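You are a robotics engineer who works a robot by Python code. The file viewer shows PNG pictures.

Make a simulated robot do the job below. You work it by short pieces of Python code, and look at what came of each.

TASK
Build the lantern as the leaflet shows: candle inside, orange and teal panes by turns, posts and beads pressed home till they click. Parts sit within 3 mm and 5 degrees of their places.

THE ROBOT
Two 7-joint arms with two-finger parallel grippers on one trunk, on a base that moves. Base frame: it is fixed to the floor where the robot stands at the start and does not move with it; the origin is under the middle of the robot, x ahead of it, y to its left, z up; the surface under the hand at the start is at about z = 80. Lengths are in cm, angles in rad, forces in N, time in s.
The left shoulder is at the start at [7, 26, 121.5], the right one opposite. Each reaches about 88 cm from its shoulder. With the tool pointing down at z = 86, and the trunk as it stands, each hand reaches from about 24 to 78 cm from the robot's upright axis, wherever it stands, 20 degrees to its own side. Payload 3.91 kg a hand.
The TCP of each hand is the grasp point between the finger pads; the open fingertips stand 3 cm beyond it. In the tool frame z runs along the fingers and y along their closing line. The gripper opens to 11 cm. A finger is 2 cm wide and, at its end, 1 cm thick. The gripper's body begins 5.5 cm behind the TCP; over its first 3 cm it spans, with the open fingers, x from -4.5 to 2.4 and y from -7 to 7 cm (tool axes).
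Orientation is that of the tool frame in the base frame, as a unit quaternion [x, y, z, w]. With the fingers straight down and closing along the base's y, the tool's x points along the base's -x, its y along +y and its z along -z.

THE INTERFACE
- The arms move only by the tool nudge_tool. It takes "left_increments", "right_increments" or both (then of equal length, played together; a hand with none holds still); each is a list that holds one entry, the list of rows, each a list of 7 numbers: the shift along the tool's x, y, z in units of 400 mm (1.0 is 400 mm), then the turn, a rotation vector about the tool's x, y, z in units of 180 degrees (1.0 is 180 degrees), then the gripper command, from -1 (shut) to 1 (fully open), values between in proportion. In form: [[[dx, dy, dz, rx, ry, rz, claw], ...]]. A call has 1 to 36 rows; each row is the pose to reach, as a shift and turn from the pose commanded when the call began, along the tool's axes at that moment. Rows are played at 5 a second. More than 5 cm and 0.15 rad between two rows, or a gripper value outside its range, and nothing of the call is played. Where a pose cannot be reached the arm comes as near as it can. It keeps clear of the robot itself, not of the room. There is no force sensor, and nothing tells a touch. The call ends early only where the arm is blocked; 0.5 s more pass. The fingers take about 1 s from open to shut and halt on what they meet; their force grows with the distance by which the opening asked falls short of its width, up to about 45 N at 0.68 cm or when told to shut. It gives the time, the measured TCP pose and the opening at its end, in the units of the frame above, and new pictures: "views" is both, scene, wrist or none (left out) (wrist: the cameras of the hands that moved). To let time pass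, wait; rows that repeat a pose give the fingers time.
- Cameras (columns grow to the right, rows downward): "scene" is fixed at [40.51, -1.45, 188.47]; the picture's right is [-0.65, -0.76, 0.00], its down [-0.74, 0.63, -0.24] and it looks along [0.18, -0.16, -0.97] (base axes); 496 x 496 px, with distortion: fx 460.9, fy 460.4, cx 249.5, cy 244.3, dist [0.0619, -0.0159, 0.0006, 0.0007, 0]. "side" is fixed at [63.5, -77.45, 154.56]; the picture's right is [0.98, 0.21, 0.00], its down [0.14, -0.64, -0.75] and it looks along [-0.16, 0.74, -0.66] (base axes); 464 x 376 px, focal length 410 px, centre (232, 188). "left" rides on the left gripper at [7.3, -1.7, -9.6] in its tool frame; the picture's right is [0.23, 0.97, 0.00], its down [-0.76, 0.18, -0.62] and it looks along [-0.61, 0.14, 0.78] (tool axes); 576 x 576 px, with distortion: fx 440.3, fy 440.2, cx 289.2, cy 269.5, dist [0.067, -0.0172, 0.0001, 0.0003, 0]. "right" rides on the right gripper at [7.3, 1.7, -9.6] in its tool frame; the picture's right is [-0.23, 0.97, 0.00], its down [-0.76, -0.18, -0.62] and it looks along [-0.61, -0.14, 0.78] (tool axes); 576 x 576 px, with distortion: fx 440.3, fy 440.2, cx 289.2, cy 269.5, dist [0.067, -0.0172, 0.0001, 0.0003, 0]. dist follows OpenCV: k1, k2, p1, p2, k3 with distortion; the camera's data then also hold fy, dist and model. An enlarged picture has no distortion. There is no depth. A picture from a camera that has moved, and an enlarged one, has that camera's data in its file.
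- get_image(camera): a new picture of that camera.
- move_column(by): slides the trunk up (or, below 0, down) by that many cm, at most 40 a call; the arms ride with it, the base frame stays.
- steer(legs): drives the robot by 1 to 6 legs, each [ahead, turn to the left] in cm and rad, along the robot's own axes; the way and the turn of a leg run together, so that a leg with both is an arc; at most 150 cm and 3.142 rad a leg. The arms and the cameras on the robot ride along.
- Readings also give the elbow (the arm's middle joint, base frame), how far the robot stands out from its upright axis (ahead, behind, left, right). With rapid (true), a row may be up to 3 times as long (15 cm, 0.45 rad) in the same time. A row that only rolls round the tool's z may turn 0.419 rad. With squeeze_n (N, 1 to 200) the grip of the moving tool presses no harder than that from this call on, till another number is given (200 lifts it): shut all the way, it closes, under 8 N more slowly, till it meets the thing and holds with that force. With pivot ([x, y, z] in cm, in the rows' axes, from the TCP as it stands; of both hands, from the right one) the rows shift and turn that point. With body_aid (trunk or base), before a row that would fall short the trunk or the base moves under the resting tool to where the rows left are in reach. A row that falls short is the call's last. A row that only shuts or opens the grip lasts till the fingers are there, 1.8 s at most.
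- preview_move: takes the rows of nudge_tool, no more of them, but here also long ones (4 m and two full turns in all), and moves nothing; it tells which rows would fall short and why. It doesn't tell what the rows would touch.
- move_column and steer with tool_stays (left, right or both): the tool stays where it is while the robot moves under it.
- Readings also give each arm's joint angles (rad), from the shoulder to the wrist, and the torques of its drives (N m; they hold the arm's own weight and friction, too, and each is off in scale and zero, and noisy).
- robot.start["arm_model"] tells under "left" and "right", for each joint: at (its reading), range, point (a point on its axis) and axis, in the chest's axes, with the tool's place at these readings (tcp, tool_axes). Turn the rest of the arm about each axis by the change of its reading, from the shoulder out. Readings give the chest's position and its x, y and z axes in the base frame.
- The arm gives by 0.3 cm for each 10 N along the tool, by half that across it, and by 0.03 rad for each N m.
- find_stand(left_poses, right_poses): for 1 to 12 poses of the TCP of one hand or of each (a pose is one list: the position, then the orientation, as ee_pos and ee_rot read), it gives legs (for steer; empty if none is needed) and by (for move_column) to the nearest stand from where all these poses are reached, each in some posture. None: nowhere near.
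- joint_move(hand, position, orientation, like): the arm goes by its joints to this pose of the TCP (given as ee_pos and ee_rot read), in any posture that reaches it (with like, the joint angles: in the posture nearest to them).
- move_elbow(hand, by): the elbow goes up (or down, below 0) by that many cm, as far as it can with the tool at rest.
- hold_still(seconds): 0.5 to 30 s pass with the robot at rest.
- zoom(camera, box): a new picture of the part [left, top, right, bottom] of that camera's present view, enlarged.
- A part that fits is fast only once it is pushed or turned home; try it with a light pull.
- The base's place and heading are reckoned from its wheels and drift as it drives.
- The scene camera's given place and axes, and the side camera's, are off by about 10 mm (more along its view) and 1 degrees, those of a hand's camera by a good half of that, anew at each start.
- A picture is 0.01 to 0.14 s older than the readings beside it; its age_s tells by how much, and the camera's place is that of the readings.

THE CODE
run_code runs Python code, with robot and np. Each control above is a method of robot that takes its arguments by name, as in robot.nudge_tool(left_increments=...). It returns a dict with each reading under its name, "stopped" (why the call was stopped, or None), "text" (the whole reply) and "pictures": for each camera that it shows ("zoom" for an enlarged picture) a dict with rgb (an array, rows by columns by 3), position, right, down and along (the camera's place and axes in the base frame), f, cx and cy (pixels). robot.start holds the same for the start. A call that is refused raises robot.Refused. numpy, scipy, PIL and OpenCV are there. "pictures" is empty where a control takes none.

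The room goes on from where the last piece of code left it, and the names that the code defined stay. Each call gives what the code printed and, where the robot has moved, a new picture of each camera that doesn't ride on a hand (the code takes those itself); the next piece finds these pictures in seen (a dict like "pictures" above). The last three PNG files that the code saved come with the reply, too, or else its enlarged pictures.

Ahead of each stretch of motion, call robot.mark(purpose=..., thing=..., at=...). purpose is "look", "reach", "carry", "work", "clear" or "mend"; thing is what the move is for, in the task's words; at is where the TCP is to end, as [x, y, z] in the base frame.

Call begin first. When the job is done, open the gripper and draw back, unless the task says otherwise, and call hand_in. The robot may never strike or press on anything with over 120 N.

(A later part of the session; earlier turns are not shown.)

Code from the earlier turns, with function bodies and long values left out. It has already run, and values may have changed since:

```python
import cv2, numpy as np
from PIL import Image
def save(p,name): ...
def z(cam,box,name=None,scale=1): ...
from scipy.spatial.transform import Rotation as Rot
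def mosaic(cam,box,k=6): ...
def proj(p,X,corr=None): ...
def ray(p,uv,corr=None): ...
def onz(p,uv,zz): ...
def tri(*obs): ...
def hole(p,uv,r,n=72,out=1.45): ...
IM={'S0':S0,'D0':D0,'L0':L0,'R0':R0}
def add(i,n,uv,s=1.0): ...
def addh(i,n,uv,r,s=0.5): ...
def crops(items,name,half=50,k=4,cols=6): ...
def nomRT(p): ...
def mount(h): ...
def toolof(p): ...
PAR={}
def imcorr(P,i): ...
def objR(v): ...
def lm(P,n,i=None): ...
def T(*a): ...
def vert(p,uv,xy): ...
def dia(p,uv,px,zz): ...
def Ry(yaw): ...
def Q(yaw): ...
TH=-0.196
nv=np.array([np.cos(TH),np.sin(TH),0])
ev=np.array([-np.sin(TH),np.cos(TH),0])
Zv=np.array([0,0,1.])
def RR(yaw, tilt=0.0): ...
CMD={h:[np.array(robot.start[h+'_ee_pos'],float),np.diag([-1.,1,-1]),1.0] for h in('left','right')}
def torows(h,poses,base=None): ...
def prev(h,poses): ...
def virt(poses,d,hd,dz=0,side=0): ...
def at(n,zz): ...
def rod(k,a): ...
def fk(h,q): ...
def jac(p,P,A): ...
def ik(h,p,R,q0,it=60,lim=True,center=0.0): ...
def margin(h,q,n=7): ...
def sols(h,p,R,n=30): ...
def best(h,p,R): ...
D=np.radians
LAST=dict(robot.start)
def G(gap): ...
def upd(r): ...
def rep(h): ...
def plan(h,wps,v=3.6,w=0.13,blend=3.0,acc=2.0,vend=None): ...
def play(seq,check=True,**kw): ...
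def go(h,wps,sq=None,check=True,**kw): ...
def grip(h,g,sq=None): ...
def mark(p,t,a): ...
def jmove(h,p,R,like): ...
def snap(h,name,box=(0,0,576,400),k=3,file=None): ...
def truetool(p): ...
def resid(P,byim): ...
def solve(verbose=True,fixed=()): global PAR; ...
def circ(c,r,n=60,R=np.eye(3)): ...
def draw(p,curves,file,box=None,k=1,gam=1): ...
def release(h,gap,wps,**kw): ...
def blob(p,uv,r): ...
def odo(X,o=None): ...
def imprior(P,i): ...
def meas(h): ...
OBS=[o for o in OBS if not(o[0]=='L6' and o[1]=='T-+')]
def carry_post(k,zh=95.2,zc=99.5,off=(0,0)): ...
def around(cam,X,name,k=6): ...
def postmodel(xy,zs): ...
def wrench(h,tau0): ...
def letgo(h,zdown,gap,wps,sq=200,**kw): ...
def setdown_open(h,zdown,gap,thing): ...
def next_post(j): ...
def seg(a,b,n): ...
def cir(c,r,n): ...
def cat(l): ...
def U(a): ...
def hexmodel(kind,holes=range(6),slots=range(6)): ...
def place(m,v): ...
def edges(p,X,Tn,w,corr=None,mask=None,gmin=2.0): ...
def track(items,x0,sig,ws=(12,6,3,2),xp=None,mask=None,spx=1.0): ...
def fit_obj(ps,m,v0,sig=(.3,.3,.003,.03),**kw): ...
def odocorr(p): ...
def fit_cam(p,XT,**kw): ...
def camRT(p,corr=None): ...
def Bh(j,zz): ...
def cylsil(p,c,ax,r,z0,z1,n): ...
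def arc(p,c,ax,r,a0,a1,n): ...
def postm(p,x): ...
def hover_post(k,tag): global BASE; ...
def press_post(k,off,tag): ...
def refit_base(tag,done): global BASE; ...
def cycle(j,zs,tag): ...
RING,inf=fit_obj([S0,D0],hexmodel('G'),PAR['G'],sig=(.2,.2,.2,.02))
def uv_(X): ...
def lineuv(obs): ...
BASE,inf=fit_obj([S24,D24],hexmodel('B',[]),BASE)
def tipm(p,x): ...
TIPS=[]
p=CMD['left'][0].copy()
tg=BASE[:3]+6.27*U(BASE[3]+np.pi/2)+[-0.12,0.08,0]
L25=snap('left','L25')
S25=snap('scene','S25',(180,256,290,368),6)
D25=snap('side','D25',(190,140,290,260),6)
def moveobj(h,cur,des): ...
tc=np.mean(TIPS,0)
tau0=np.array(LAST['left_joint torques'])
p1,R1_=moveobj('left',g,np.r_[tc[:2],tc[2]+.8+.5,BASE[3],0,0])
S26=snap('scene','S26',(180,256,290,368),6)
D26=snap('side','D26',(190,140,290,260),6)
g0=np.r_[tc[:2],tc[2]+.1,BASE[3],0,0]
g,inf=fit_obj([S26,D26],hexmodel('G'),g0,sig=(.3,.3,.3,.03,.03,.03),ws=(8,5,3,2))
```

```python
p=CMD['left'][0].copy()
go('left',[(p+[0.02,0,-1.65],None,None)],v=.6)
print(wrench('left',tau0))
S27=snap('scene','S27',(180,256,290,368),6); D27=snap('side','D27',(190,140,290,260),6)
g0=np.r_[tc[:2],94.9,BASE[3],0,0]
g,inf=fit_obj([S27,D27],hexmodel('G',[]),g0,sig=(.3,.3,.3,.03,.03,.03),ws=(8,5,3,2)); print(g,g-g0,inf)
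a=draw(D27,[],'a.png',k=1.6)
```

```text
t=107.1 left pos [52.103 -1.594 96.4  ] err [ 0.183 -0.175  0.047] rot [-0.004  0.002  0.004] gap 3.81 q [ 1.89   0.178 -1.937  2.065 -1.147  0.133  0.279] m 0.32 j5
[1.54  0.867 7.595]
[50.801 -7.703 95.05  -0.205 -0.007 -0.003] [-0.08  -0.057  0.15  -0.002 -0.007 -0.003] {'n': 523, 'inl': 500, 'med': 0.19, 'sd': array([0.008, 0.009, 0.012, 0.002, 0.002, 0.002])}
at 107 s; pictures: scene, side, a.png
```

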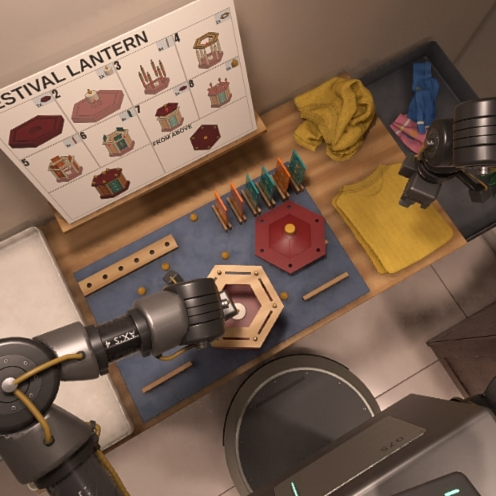

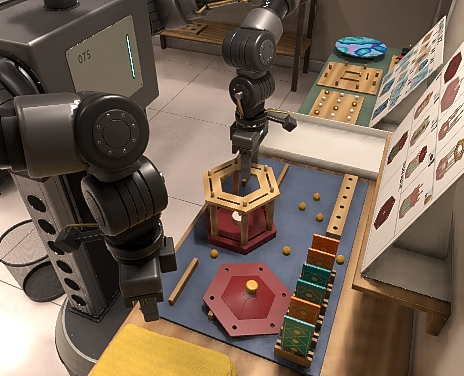

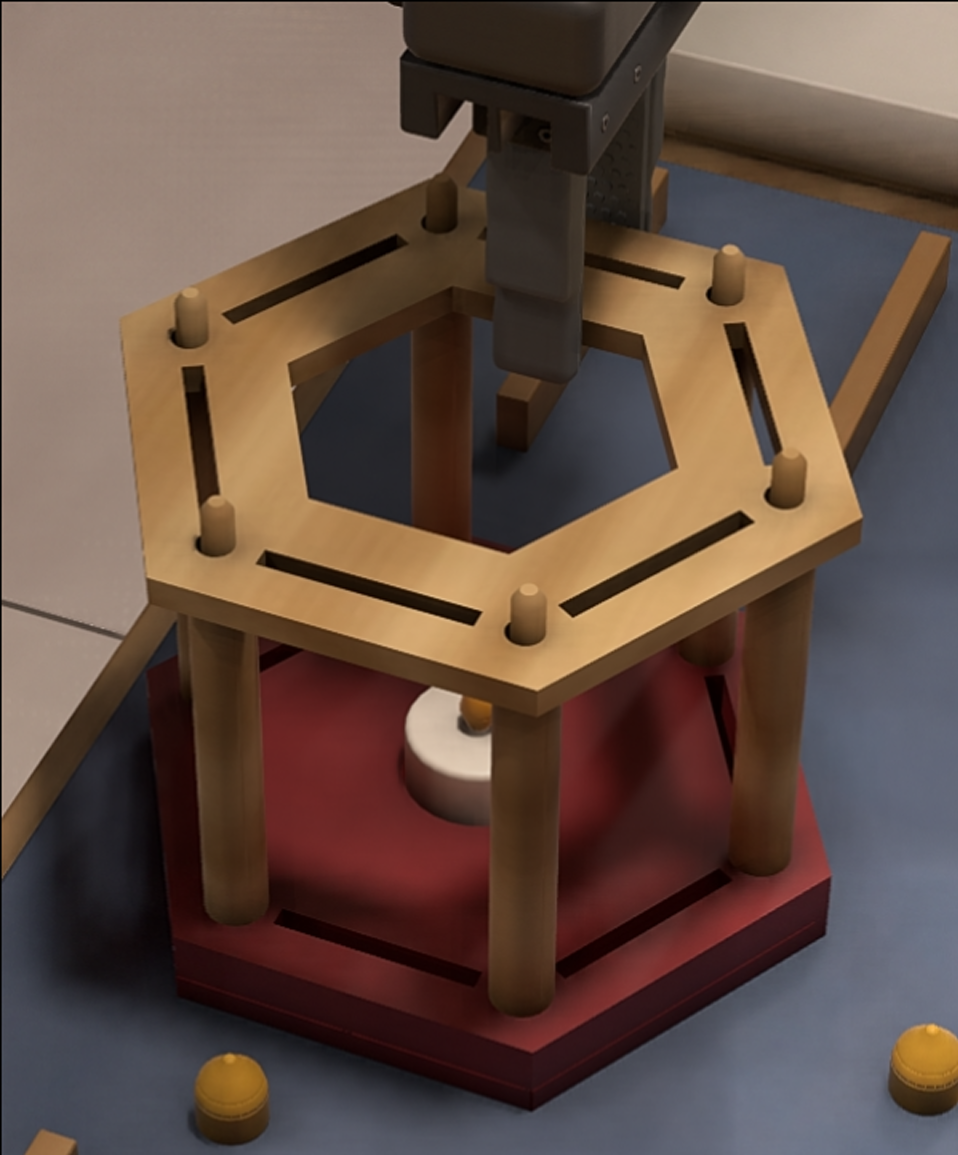

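```python
def lookpose(h,target,az,elev,dist,off=28):
    Rm,tm=mount(h); s=-1 if h=='left' else 1
    a=np.arcsin(0.2267)
    Rt=Rot.from_rotvec([0,0,az]).as_matrix()@Rot.from_rotvec([0,-(np.pi/2-elev-D(off)),0]).as_matrix()@Rot.from_rotvec([0,0,s*a]).as_matrix()@np.diag([-1.,1,-1])
    d=np.array([np.cos(az)*np.cos(elev),np.sin(az)*np.cos(elev),-np.sin(elev)])
    return np.array(target)-d*dist-Rt@tm,Rt
def torobot(p,R):
    Rz=Rot.from_rotvec([0,0,-0.197]).as_matrix(); return Rz.T@(np.array(p)-[8.85,-0.76,121.3]),Rz.T@R
for az,el in[(-105,33),(-100,38),(-90,35)]:
    pl,Rl=lookpose('left',np.r_[BASE[:2],88],TH+D(az),D(el),42)
    q,e=best('left',*torobot(pl,Rl)); print(az,el,uv_(pl),q,round(e,2),margin('left',q))
for j in range(6): print(j,(PAR[f'N{j}a']+PAR[f'N{j}b'])/2,np.linalg.norm(PAR[f'N{j}a']-PAR[f'N{j}b']))
def Nc(j,zz): return np.r_[((PAR[f'N{j}a']+PAR[f'N{j}b'])/2)[:2],zz]
def Sc(s,zz,ob=None):
    ob=BASE if ob is None else ob
    return np.r_[ob[:2]+PAR['dim'][0]*np.cos(np.pi/6)*U(ob[3]+np.pi/6+s*np.pi/3)[:2],zz]
SY={0:120,1:180,2:60,3:120,4:180,5:60}
JOBS=[(0,3),(1,5),(4,1),(2,0),(3,2),(5,4)]
for j,s in JOBS:
    Rs=RR(BASE[3]+D(SY[s])); Rm_=RR(BASE[3]+D(SY[s]/2))
    print(j,s,prev('right',[(Nc(j,101),RR(TH)),(Nc(j,96),RR(TH)),(Nc(j,102),RR(TH)),(Nc(j,109)-7*nv,RR(TH+.2)),((Nc(j,113.5)+Sc(s,113.5))/2,Rm_),(Sc(s,113.5),Rs),(Sc(s,108),Rs),(Sc(s,103),Rs),(Sc(s,98),Rs)]))
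```

```text
-105 33 [ 57.64  25.66 106.16] [ 2.046  0.834 -2.019  1.878 -0.983  0.621  0.69 ] 0.0 (np.float64(0.4828702438167011), 5)
-100 38 [ 55.29  24.47 108.19] [ 2.135  0.828 -2.009  2.024 -1.     0.541  0.912] 0.0 (np.float64(0.46634543955138963), 5)
-90 35 [ 51.4   25.83 106.99] [ 2.107  0.993 -1.948  2.219 -0.984  0.417  1.124] 0.0 (np.float64(0.2944524873863603), 4)
0 [ 70.625 -19.733  93.963] 5.033983930550044
1 [ 69.847 -23.641  93.921] 5.072958300444931
2 [ 69.074 -27.565  93.925] 5.05310850720256
3 [ 68.292 -31.473  93.948] 5.033727010130701
4 [ 67.497 -35.407  93.953] 5.074287794218784
5 [ 66.744 -39.327  93.908] 5.013430522035674
0 3 every row is in reach
1 5 every row is in reach
4 1 right hand would fall short: row 6, 7, 8, 9 (row 6: the arm would meet the other arm; short by 9.5 cm and 0.803 rad; the last pose is in reach with the trunk moved by -35.0 cm; with body_aid the robot looks for a place from which the rows are in reach)
2 0 right hand would fall short: row 6, 7, 8, 9 (row 6: the arm would meet the other arm; short by 3.6 cm and 0.314 rad; the last pose is in reach with the trunk moved by -25.0 cm; with body_aid the robot looks for a place from which the rows are in reach)
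3 2 right hand would fall short: row 6, 7, 8, 9 (row 6: the arm would meet the other arm; short by 12.1 cm and 0.349 rad; the last pose is in reach with the trunk moved by -35.0 cm; with body_aid the robot looks for a place from which the rows are in reach)
5 4 every row is in reach
at 107 s; pictures: scene, side
```

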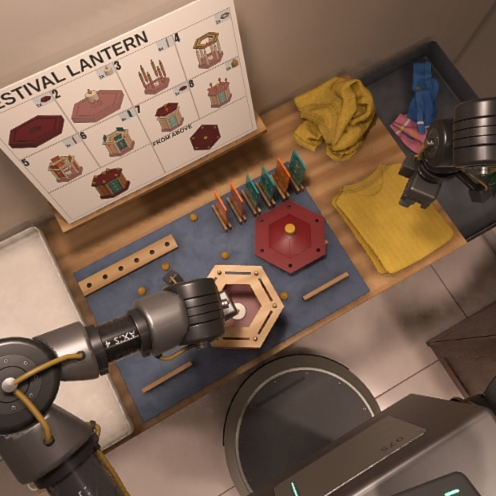

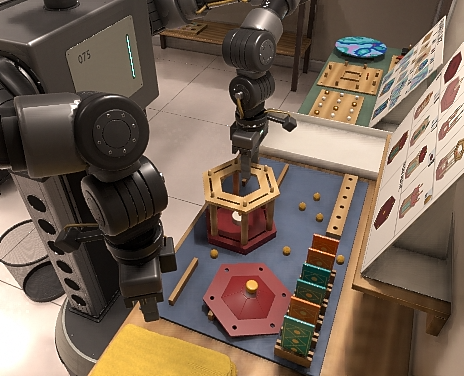

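```python
pl,Rl=lookpose('left',np.r_[BASE[:2],88.5],TH+D(-106),D(28),42); print(uv_(pl))
p=CMD['left'][0].copy()
mark('clear','ring',pl)
release('left',5.3,[(np.r_[p[:2],102.5],None,None),(pl,Rl,1.0)],blend=2.5,acc=1.5,w=.14)
L28=snap('left','L28',file='a.png'); S28=snap('scene','S28',(180,256,290,368),6); D28=snap('side','D28',(190,140,290,260),6)
RG,inf=fit_obj([S28,D28],hexmodel('G',[]),g0+[0,0,.05,0,0,0],sig=(.3,.3,.3,.03,.03,.03),ws=(8,5,3,2)); print(RG,inf)
b,inf=fit_obj([D28],hexmodel('B',[]),BASE,ws=(5,3,2)); print(b,b-BASE,inf)
draw(D28,[place(hexmodel('G',[]),RG)[0],place(hexmodel('B',[]),b)[0]],'b.png',k=1.6); draw(S28,[place(hexmodel('G',[]),RG)[0]],'c.png',k=1.5);
```

```text
[ 58.45  26.98 104.49]
t=111.0 left pos [ 62.651  15.042 104.53 ] err [ 0.062 -0.041  0.036] rot [-0.004  0.001  0.003] gap 11.02 q [ 1.887  0.888 -1.859  1.787 -1.079  0.653  0.545] m 0.39 j5
[50.818 -7.696 94.878 -0.204  0.002 -0.001] {'n': 623, 'inl': 591, 'med': 0.24, 'sd': array([0.007, 0.009, 0.012, 0.002, 0.002, 0.002])}
[50.884 -7.67  83.075 -0.204] [-0.001 -0.008  0.    -0.001] {'n': 151, 'inl': 122, 'med': 0.25, 'sd': array([0.019, 0.017, 0.003, 0.004])}
at 111 s; pictures: scene, side, a.png, b.png, c.png
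```

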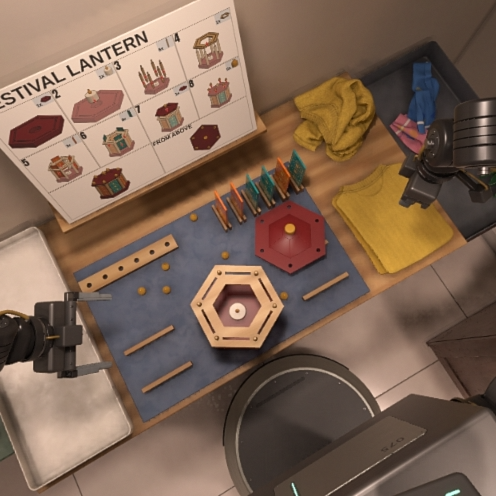

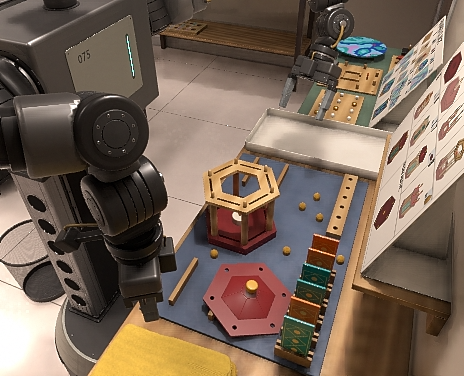

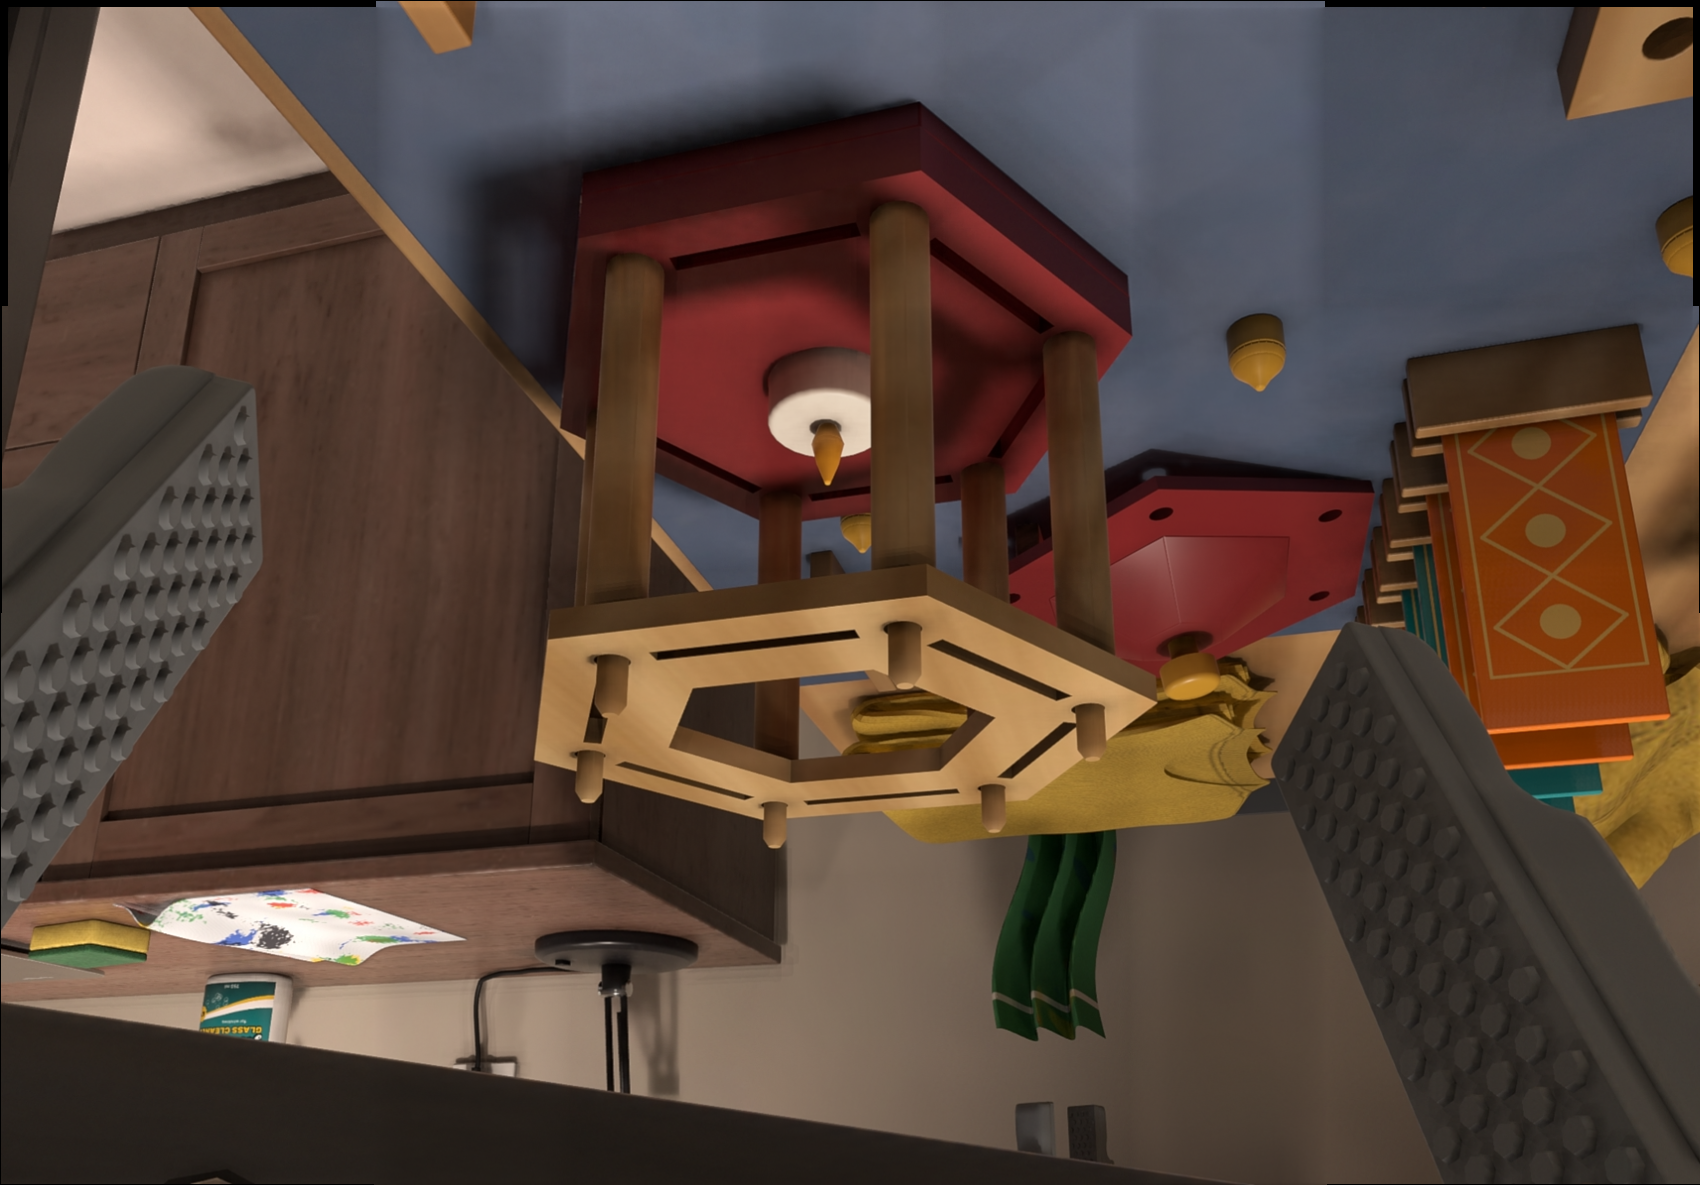

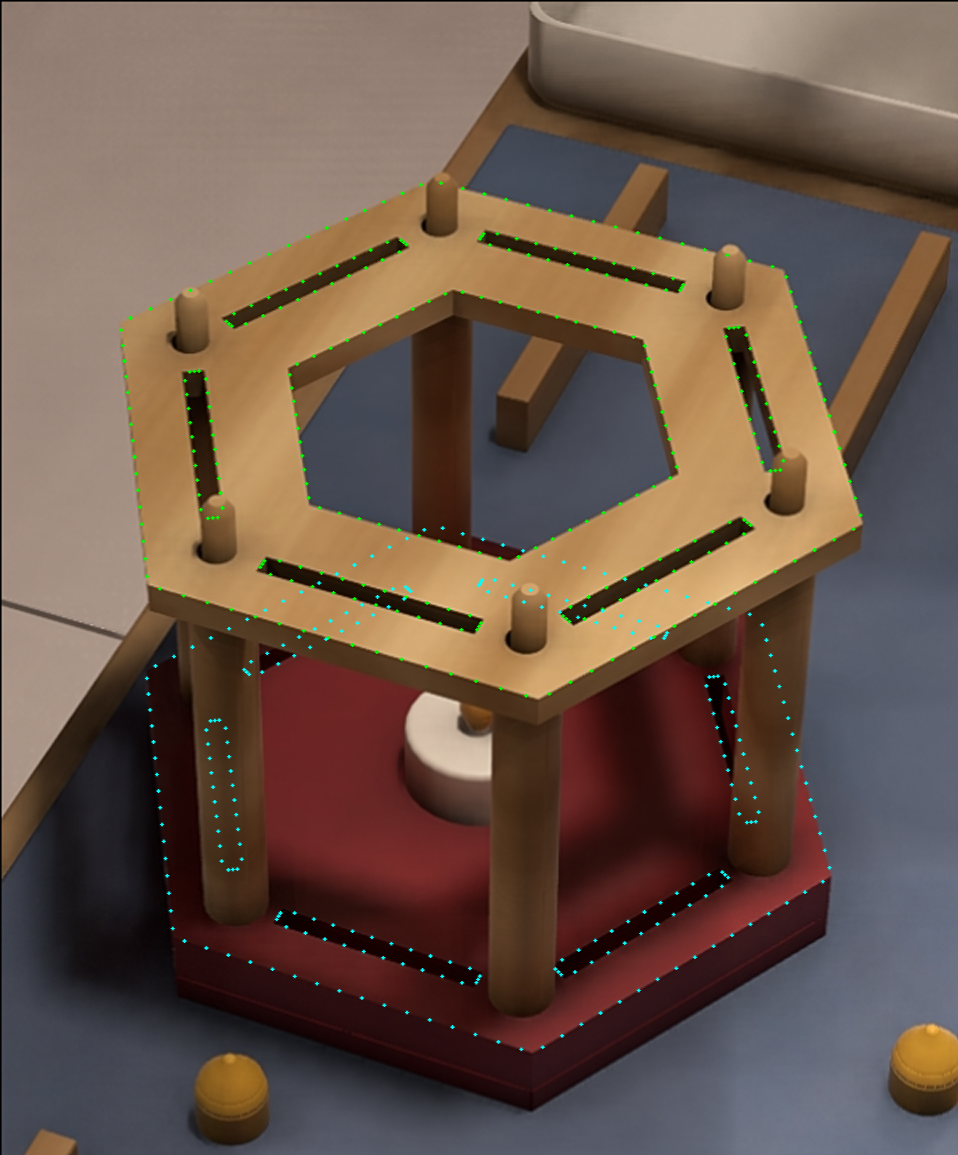

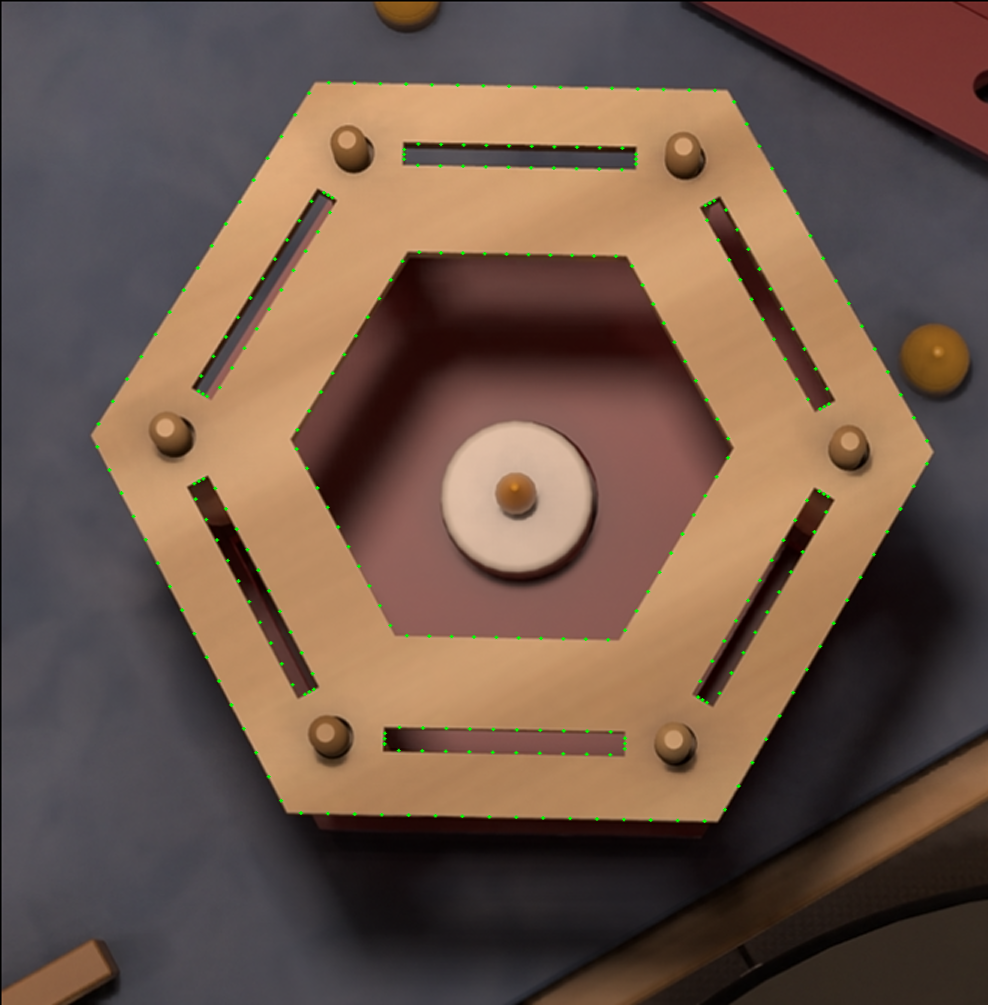

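```python
RG=np.r_[RG[:4],0,0]
def lanternmodel(p,ring=None,base=None):
    ring=RG if ring is None else ring; base=BASE if base is None else base
    l=[place(hexmodel('B',[]),base),place(hexmodel('G',[]),ring)]
    for j in range(6):
        c=np.r_[base[:2]+PAR['dim'][0]*U(base[3]+j*np.pi/3)[:2],base[2]]
        l.append(cylsil(p,c,Zv,.795,.5,10.5,10)); l.append(cylsil(p,c,Zv,.405,12.0,12.9,3))
    return cat(l)
inf=fit_cam(L28,lanternmodel(L28),ws=(12,6,3,2)); print(inf,L28['corr']-odocorr(L28)); LCORR=L28['corr'].copy()
draw(L28,[lanternmodel(L28)[0]],'a.png',(500,80,1200,880),1.5,.7)
c=vert(L28,(592,842),(7.05,-52.36)); print('cabinet top corner',c,'lamp base',onz(L28,(616,950),c[2]))
```

```text
{'n': 611, 'inl': 579, 'med': 0.25, 'sd': array([0.043, 0.029, 0.023, 0.001, 0.001, 0.001])} [ 0.017  0.035  0.11  -0.002  0.002  0.   ]
cabinet top corner [  7.149 -52.438  81.978] lamp base [-17.783 -89.195  81.978]
at 111 s; pictures: a.png
```

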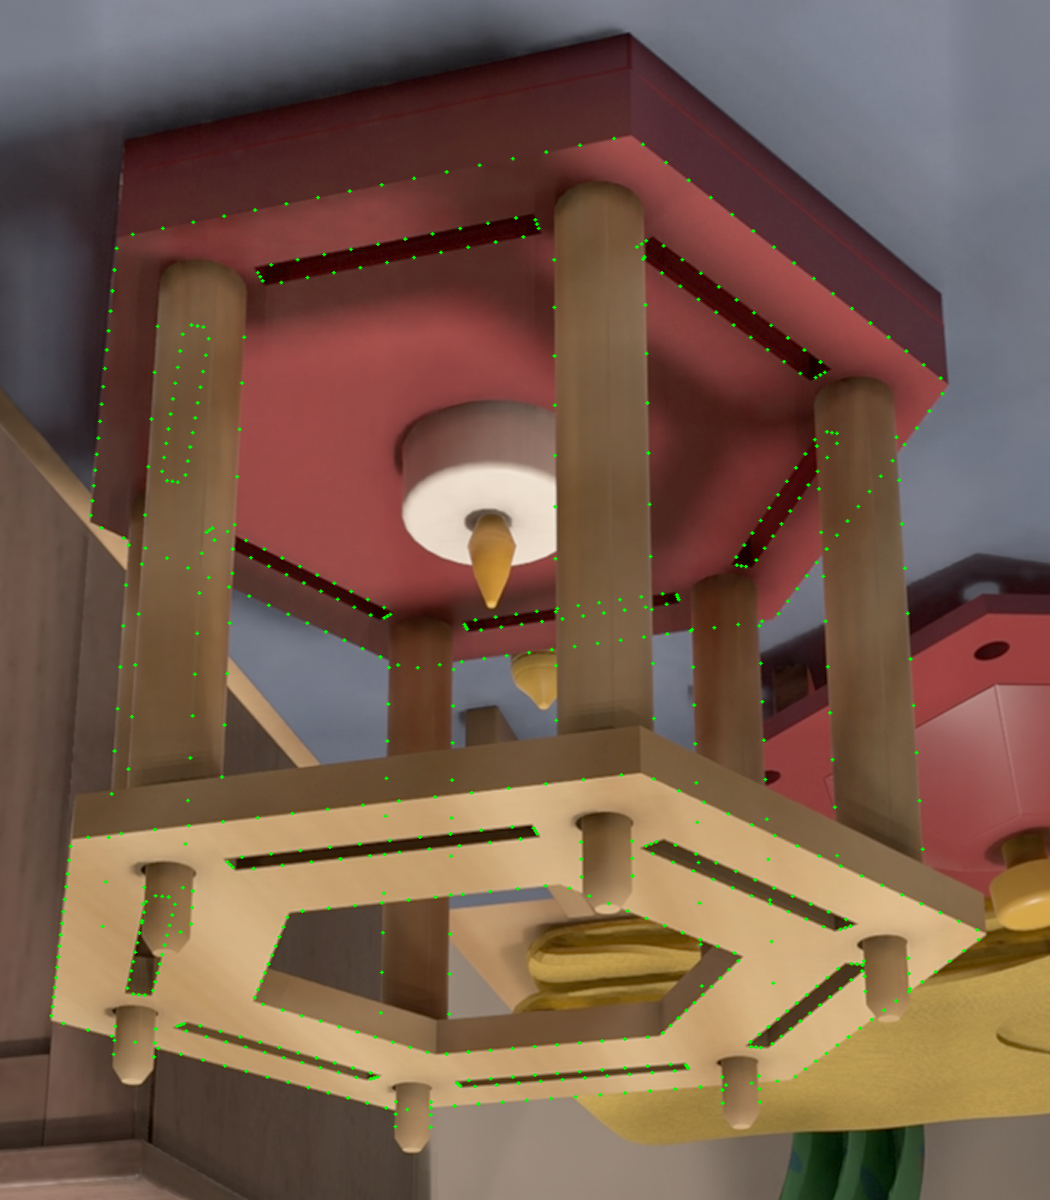

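```python
RB=np.array([-0.12,-0.02,0.0])  # aim offset of the right arm
mark('reach','orange pane',Nc(0,96.1))
go('right',[(Nc(0,103)-1.5*nv+RB,RR(TH),G(2.2)),(Nc(0,98.3)+RB,None,None)],sq=200,blend=3,acc=1.5)
R29=snap('right','R29',file='a.png')
print(truetool(R29)); print([ (n,proj(R29,PAR[n]).round()) for n in PAR if n[0]=='N' or n in('E0','E1','K0','K1')])
```

```text
t=114.5 right pos [ 70.602 -19.754  98.07 ] err [ 0.096 -0.001 -0.23 ] rot [-0.002  0.002  0.004] gap 2.22 q [ 1.824 -0.101 -2.164  0.916 -1.218  0.571  2.609] m 0.25 j5
(array([[-0.981,  0.193, -0.001],
       [ 0.193,  0.981, -0.005],
       [-0.   , -0.005, -1.   ]]), array([ 70.736, -19.79 ,  98.16 ]))
[('E0', array([1239.,  390.])), ('E1', array([1039., -383.])), ('N0a', array([943., 737.])), ('N0b', array([856., 373.])), ('N1a', array([657., 793.])), ('N1b', array([514., 450.])), ('N2a', array([387., 845.])), ('N2b', array([198., 525.])), ('N3a', array([134., 893.])), ('N3b', array([-98., 597.])), ('N4a', array([-107.,  940.])), ('N4b', array([-376.,  660.])), ('N5a', array([-332.,  983.])), ('N5b', array([-623.,  720.])), ('K0', array([1612.,   16.])), ('K1', array([1591.,  228.]))]
at 114 s; pictures: scene, side, a.png
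```

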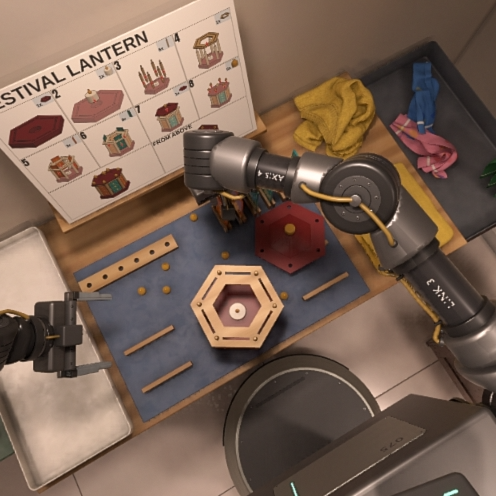

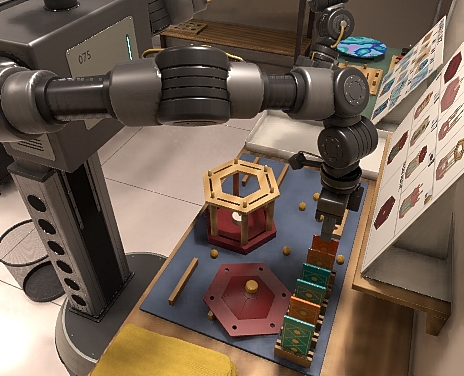

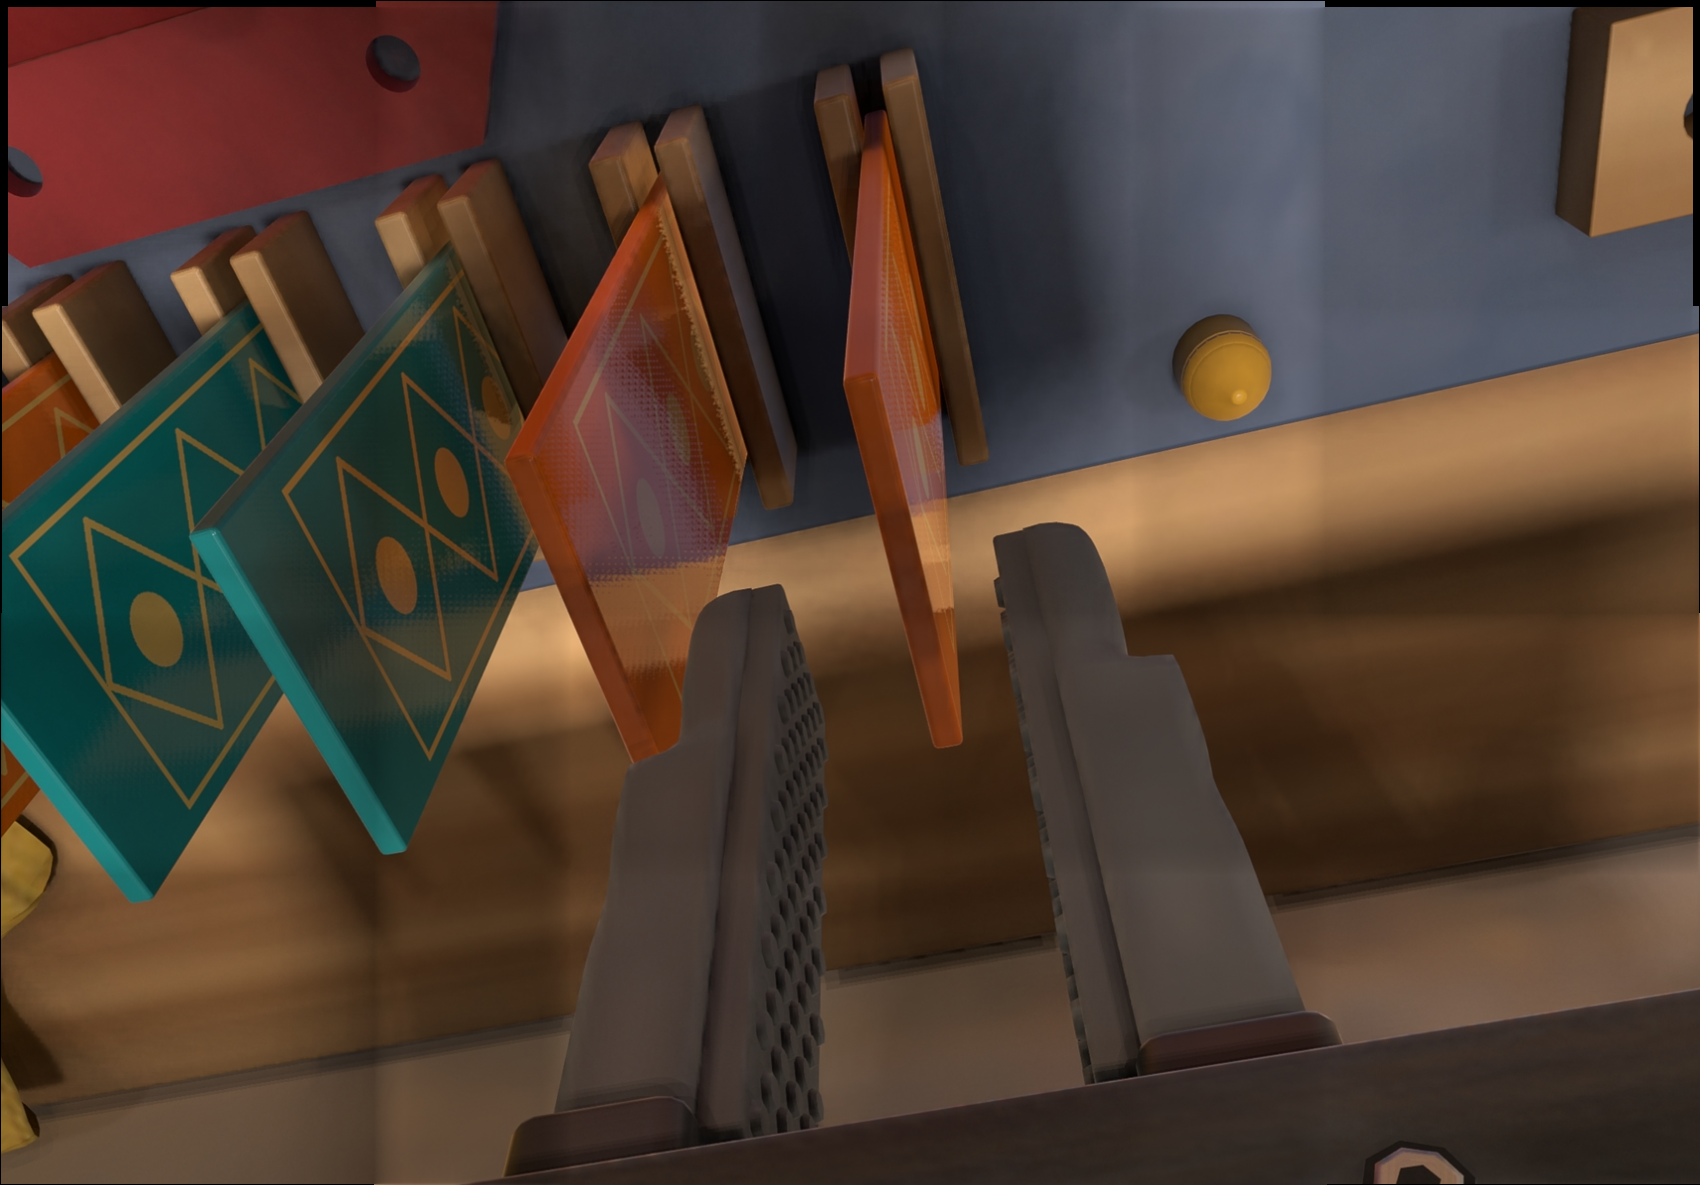

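```python
for n,uv in[('N0a',(948,744)),('N0b',(860,381)),('N1b',(518,459)),('N2a',(394,851.5)),('N2b',(204,535)),('N3a',(141,900.5))]: add('R29',n,uv,2)
for n,uv in[('E0',(1239,397)),('F.h0',(393,63))]: add('R29',n,uv,1.3)
for n,uv in[('K0',(1611,23)),('K1',(1591,236)),('T+-',(782,583)),('T++',(992.5,535))]: add('R29',n,uv,2.2)
keep={k:PAR[k].copy() for k in('cam.scene','cam.side','cam.left','B','G','dim','odo')}
solve(['cam.r','im.R29','N','tip'],fixed=('cam.scene','cam.side','cam.left','B','G','dim','odo'))
Rt,tt=truetool(R29); print(Rt,tt,tt-CMD['right'][0]); c=(PAR['N0a']+PAR['N0b'])/2; print('pane in tool',Rt.T@(c-tt))
crops([(IM[i],uv) for i,n,uv,s in OBS if i in('R29',)],'a.png',30,4,6)
```

```text
cost 37.0 n 475
cam.right [-0.6104, -0.1185, -0.6246, 0.0004, 0.0005, 0.0106] [0.027 0.029 0.025 0.002 0.002 0.001]
tip [0.979, 3.013, 0.06] [0.006 0.014 0.007]
N0a [73.1, -20.214, 93.959] [0.045 0.032 0.068]
N0b [68.149, -19.23, 93.944] [0.035 0.03  0.082]
N1a [72.333, -24.144, 93.941] [0.052 0.063 0.1  ]
N1b [67.353, -23.149, 93.913] [0.03  0.034 0.069]
N2a [71.57, -28.046, 93.941] [0.033 0.031 0.045]
N2b [66.602, -27.072, 93.896] [0.028 0.039 0.057]
N3a [70.782, -31.952, 93.957] [0.031 0.034 0.043]
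N3b [65.822, -30.987, 93.932] [0.046 0.043 0.072]
N4a [69.984, -35.908, 93.97] [0.048 0.043 0.072]
N4b [65.01, -34.906, 93.936] [0.045 0.042 0.072]
N5a [69.203, -39.812, 93.958] [0.046 0.041 0.071]
N5b [64.285, -38.843, 93.859] [0.044 0.04  0.071]
im.R29 [0.2326, -0.0474, -0.0432, 0.0014, 0.0023, -0.0032] [0.039 0.038 0.044 0.002 0.002 0.001]
[[-0.981  0.194 -0.002]
 [ 0.194  0.981 -0.005]
 [ 0.001 -0.005 -1.   ]] [ 70.631 -19.788  98.152] [ 0.126 -0.035 -0.148]
pane in tool [0.014 0.085 4.2  ]
at 114 s; pictures: a.png
```

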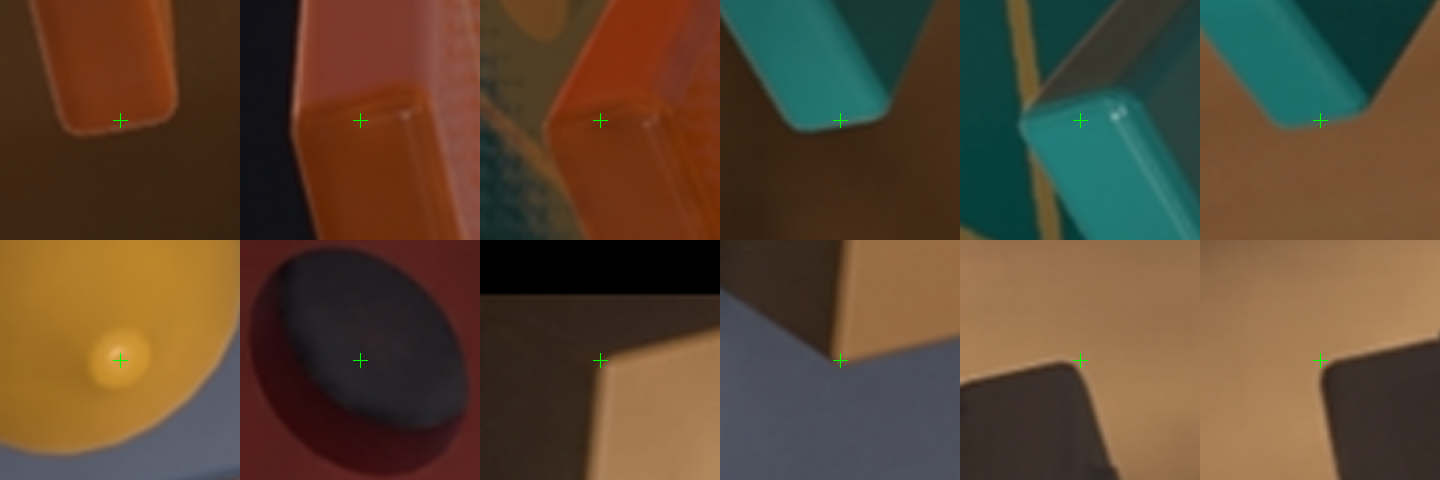

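```python
p=CMD['right'][0]+0.07*ev+[0,0,-2.05]
go('right',[(p,None,None)],v=1.5)
grip('right',-1)
R30=snap('right','R30',box=(192,0,384,340),k=3,file='a.png')
```

```text
t=115.4 right pos [ 70.712 -19.763  96.05 ] err [ 0.193 -0.079 -0.2  ] rot [-0.002  0.002  0.004] gap 2.22 q [ 1.785 -0.101 -2.164  0.908 -1.201  0.541  2.613] m 0.27 j5
t=116.3 right pos [ 70.672 -19.794  95.99 ] err [ 0.153 -0.109 -0.26 ] rot [0.    0.002 0.004] gap 0.26 q [ 1.784 -0.101 -2.162  0.906 -1.199  0.543  2.611] m 0.27 j5
at 116 s; pictures: scene, side, a.png
```

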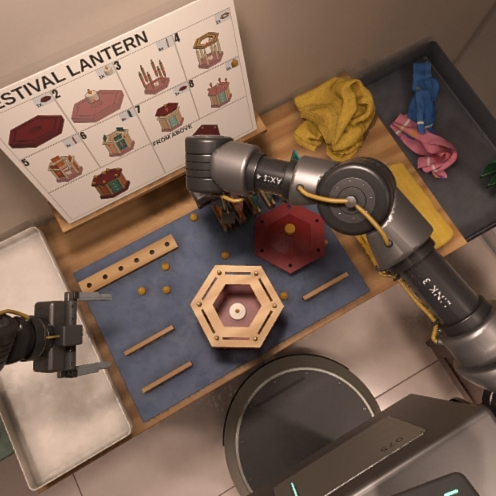

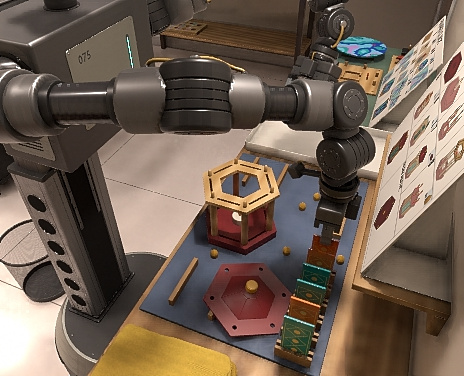

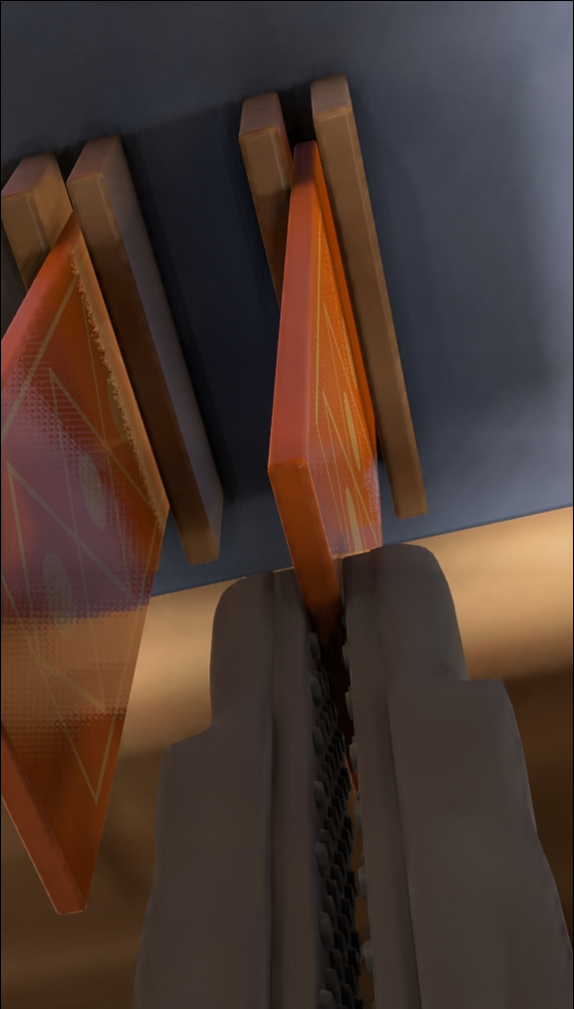

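```python
def carry_pane(s,zh=110.65,off=(-0.12,0.0)):
    p=CMD['right'][0].copy(); Rs=RR(RG[3]+D(SY[s])); tg=Sc(s,zh,RG)+[off[0],off[1],0]
    mark('carry',THING,Sc(s,98.0,RG))
    go('right',[(np.r_[p[:2],103],None,None),(np.r_[(p-5*nv)[:2],113.4],RR(TH+.15),None),(np.r_[tg[:2],113.4],Rs,None),(tg,None,None)],blend=2.5,acc=1.5,w=.145,v=4)
THING='orange pane'
carry_pane(3)
R31=snap('right','R31',file='a.png')
def lsnap(name,box,k=6):
    p=snap('left',name,box,k); p['corr']=LCORR.copy(); return p
L31=lsnap('L31',(160,200,400,400),4); D31=snap('side','D31',(190,110,290,260),6)
save(L31,'b.png'); save(D31,'c.png'); print(L31['position'],L28['position'])
```

```text
t=121.2 right pos [ 44.608  -9.726 110.61 ] err [ 0.153  0.035 -0.04 ] rot [-0.001  0.006 -0.004] gap 0.26 q [ 2.295  0.054 -1.82   2.105 -1.005  0.52   1.595] m 0.41 j4
[ 68.1   25.16 108.2 ] [ 68.05  25.18 108.2 ]
at 121 s; pictures: scene, side, a.png, b.png, c.png
```

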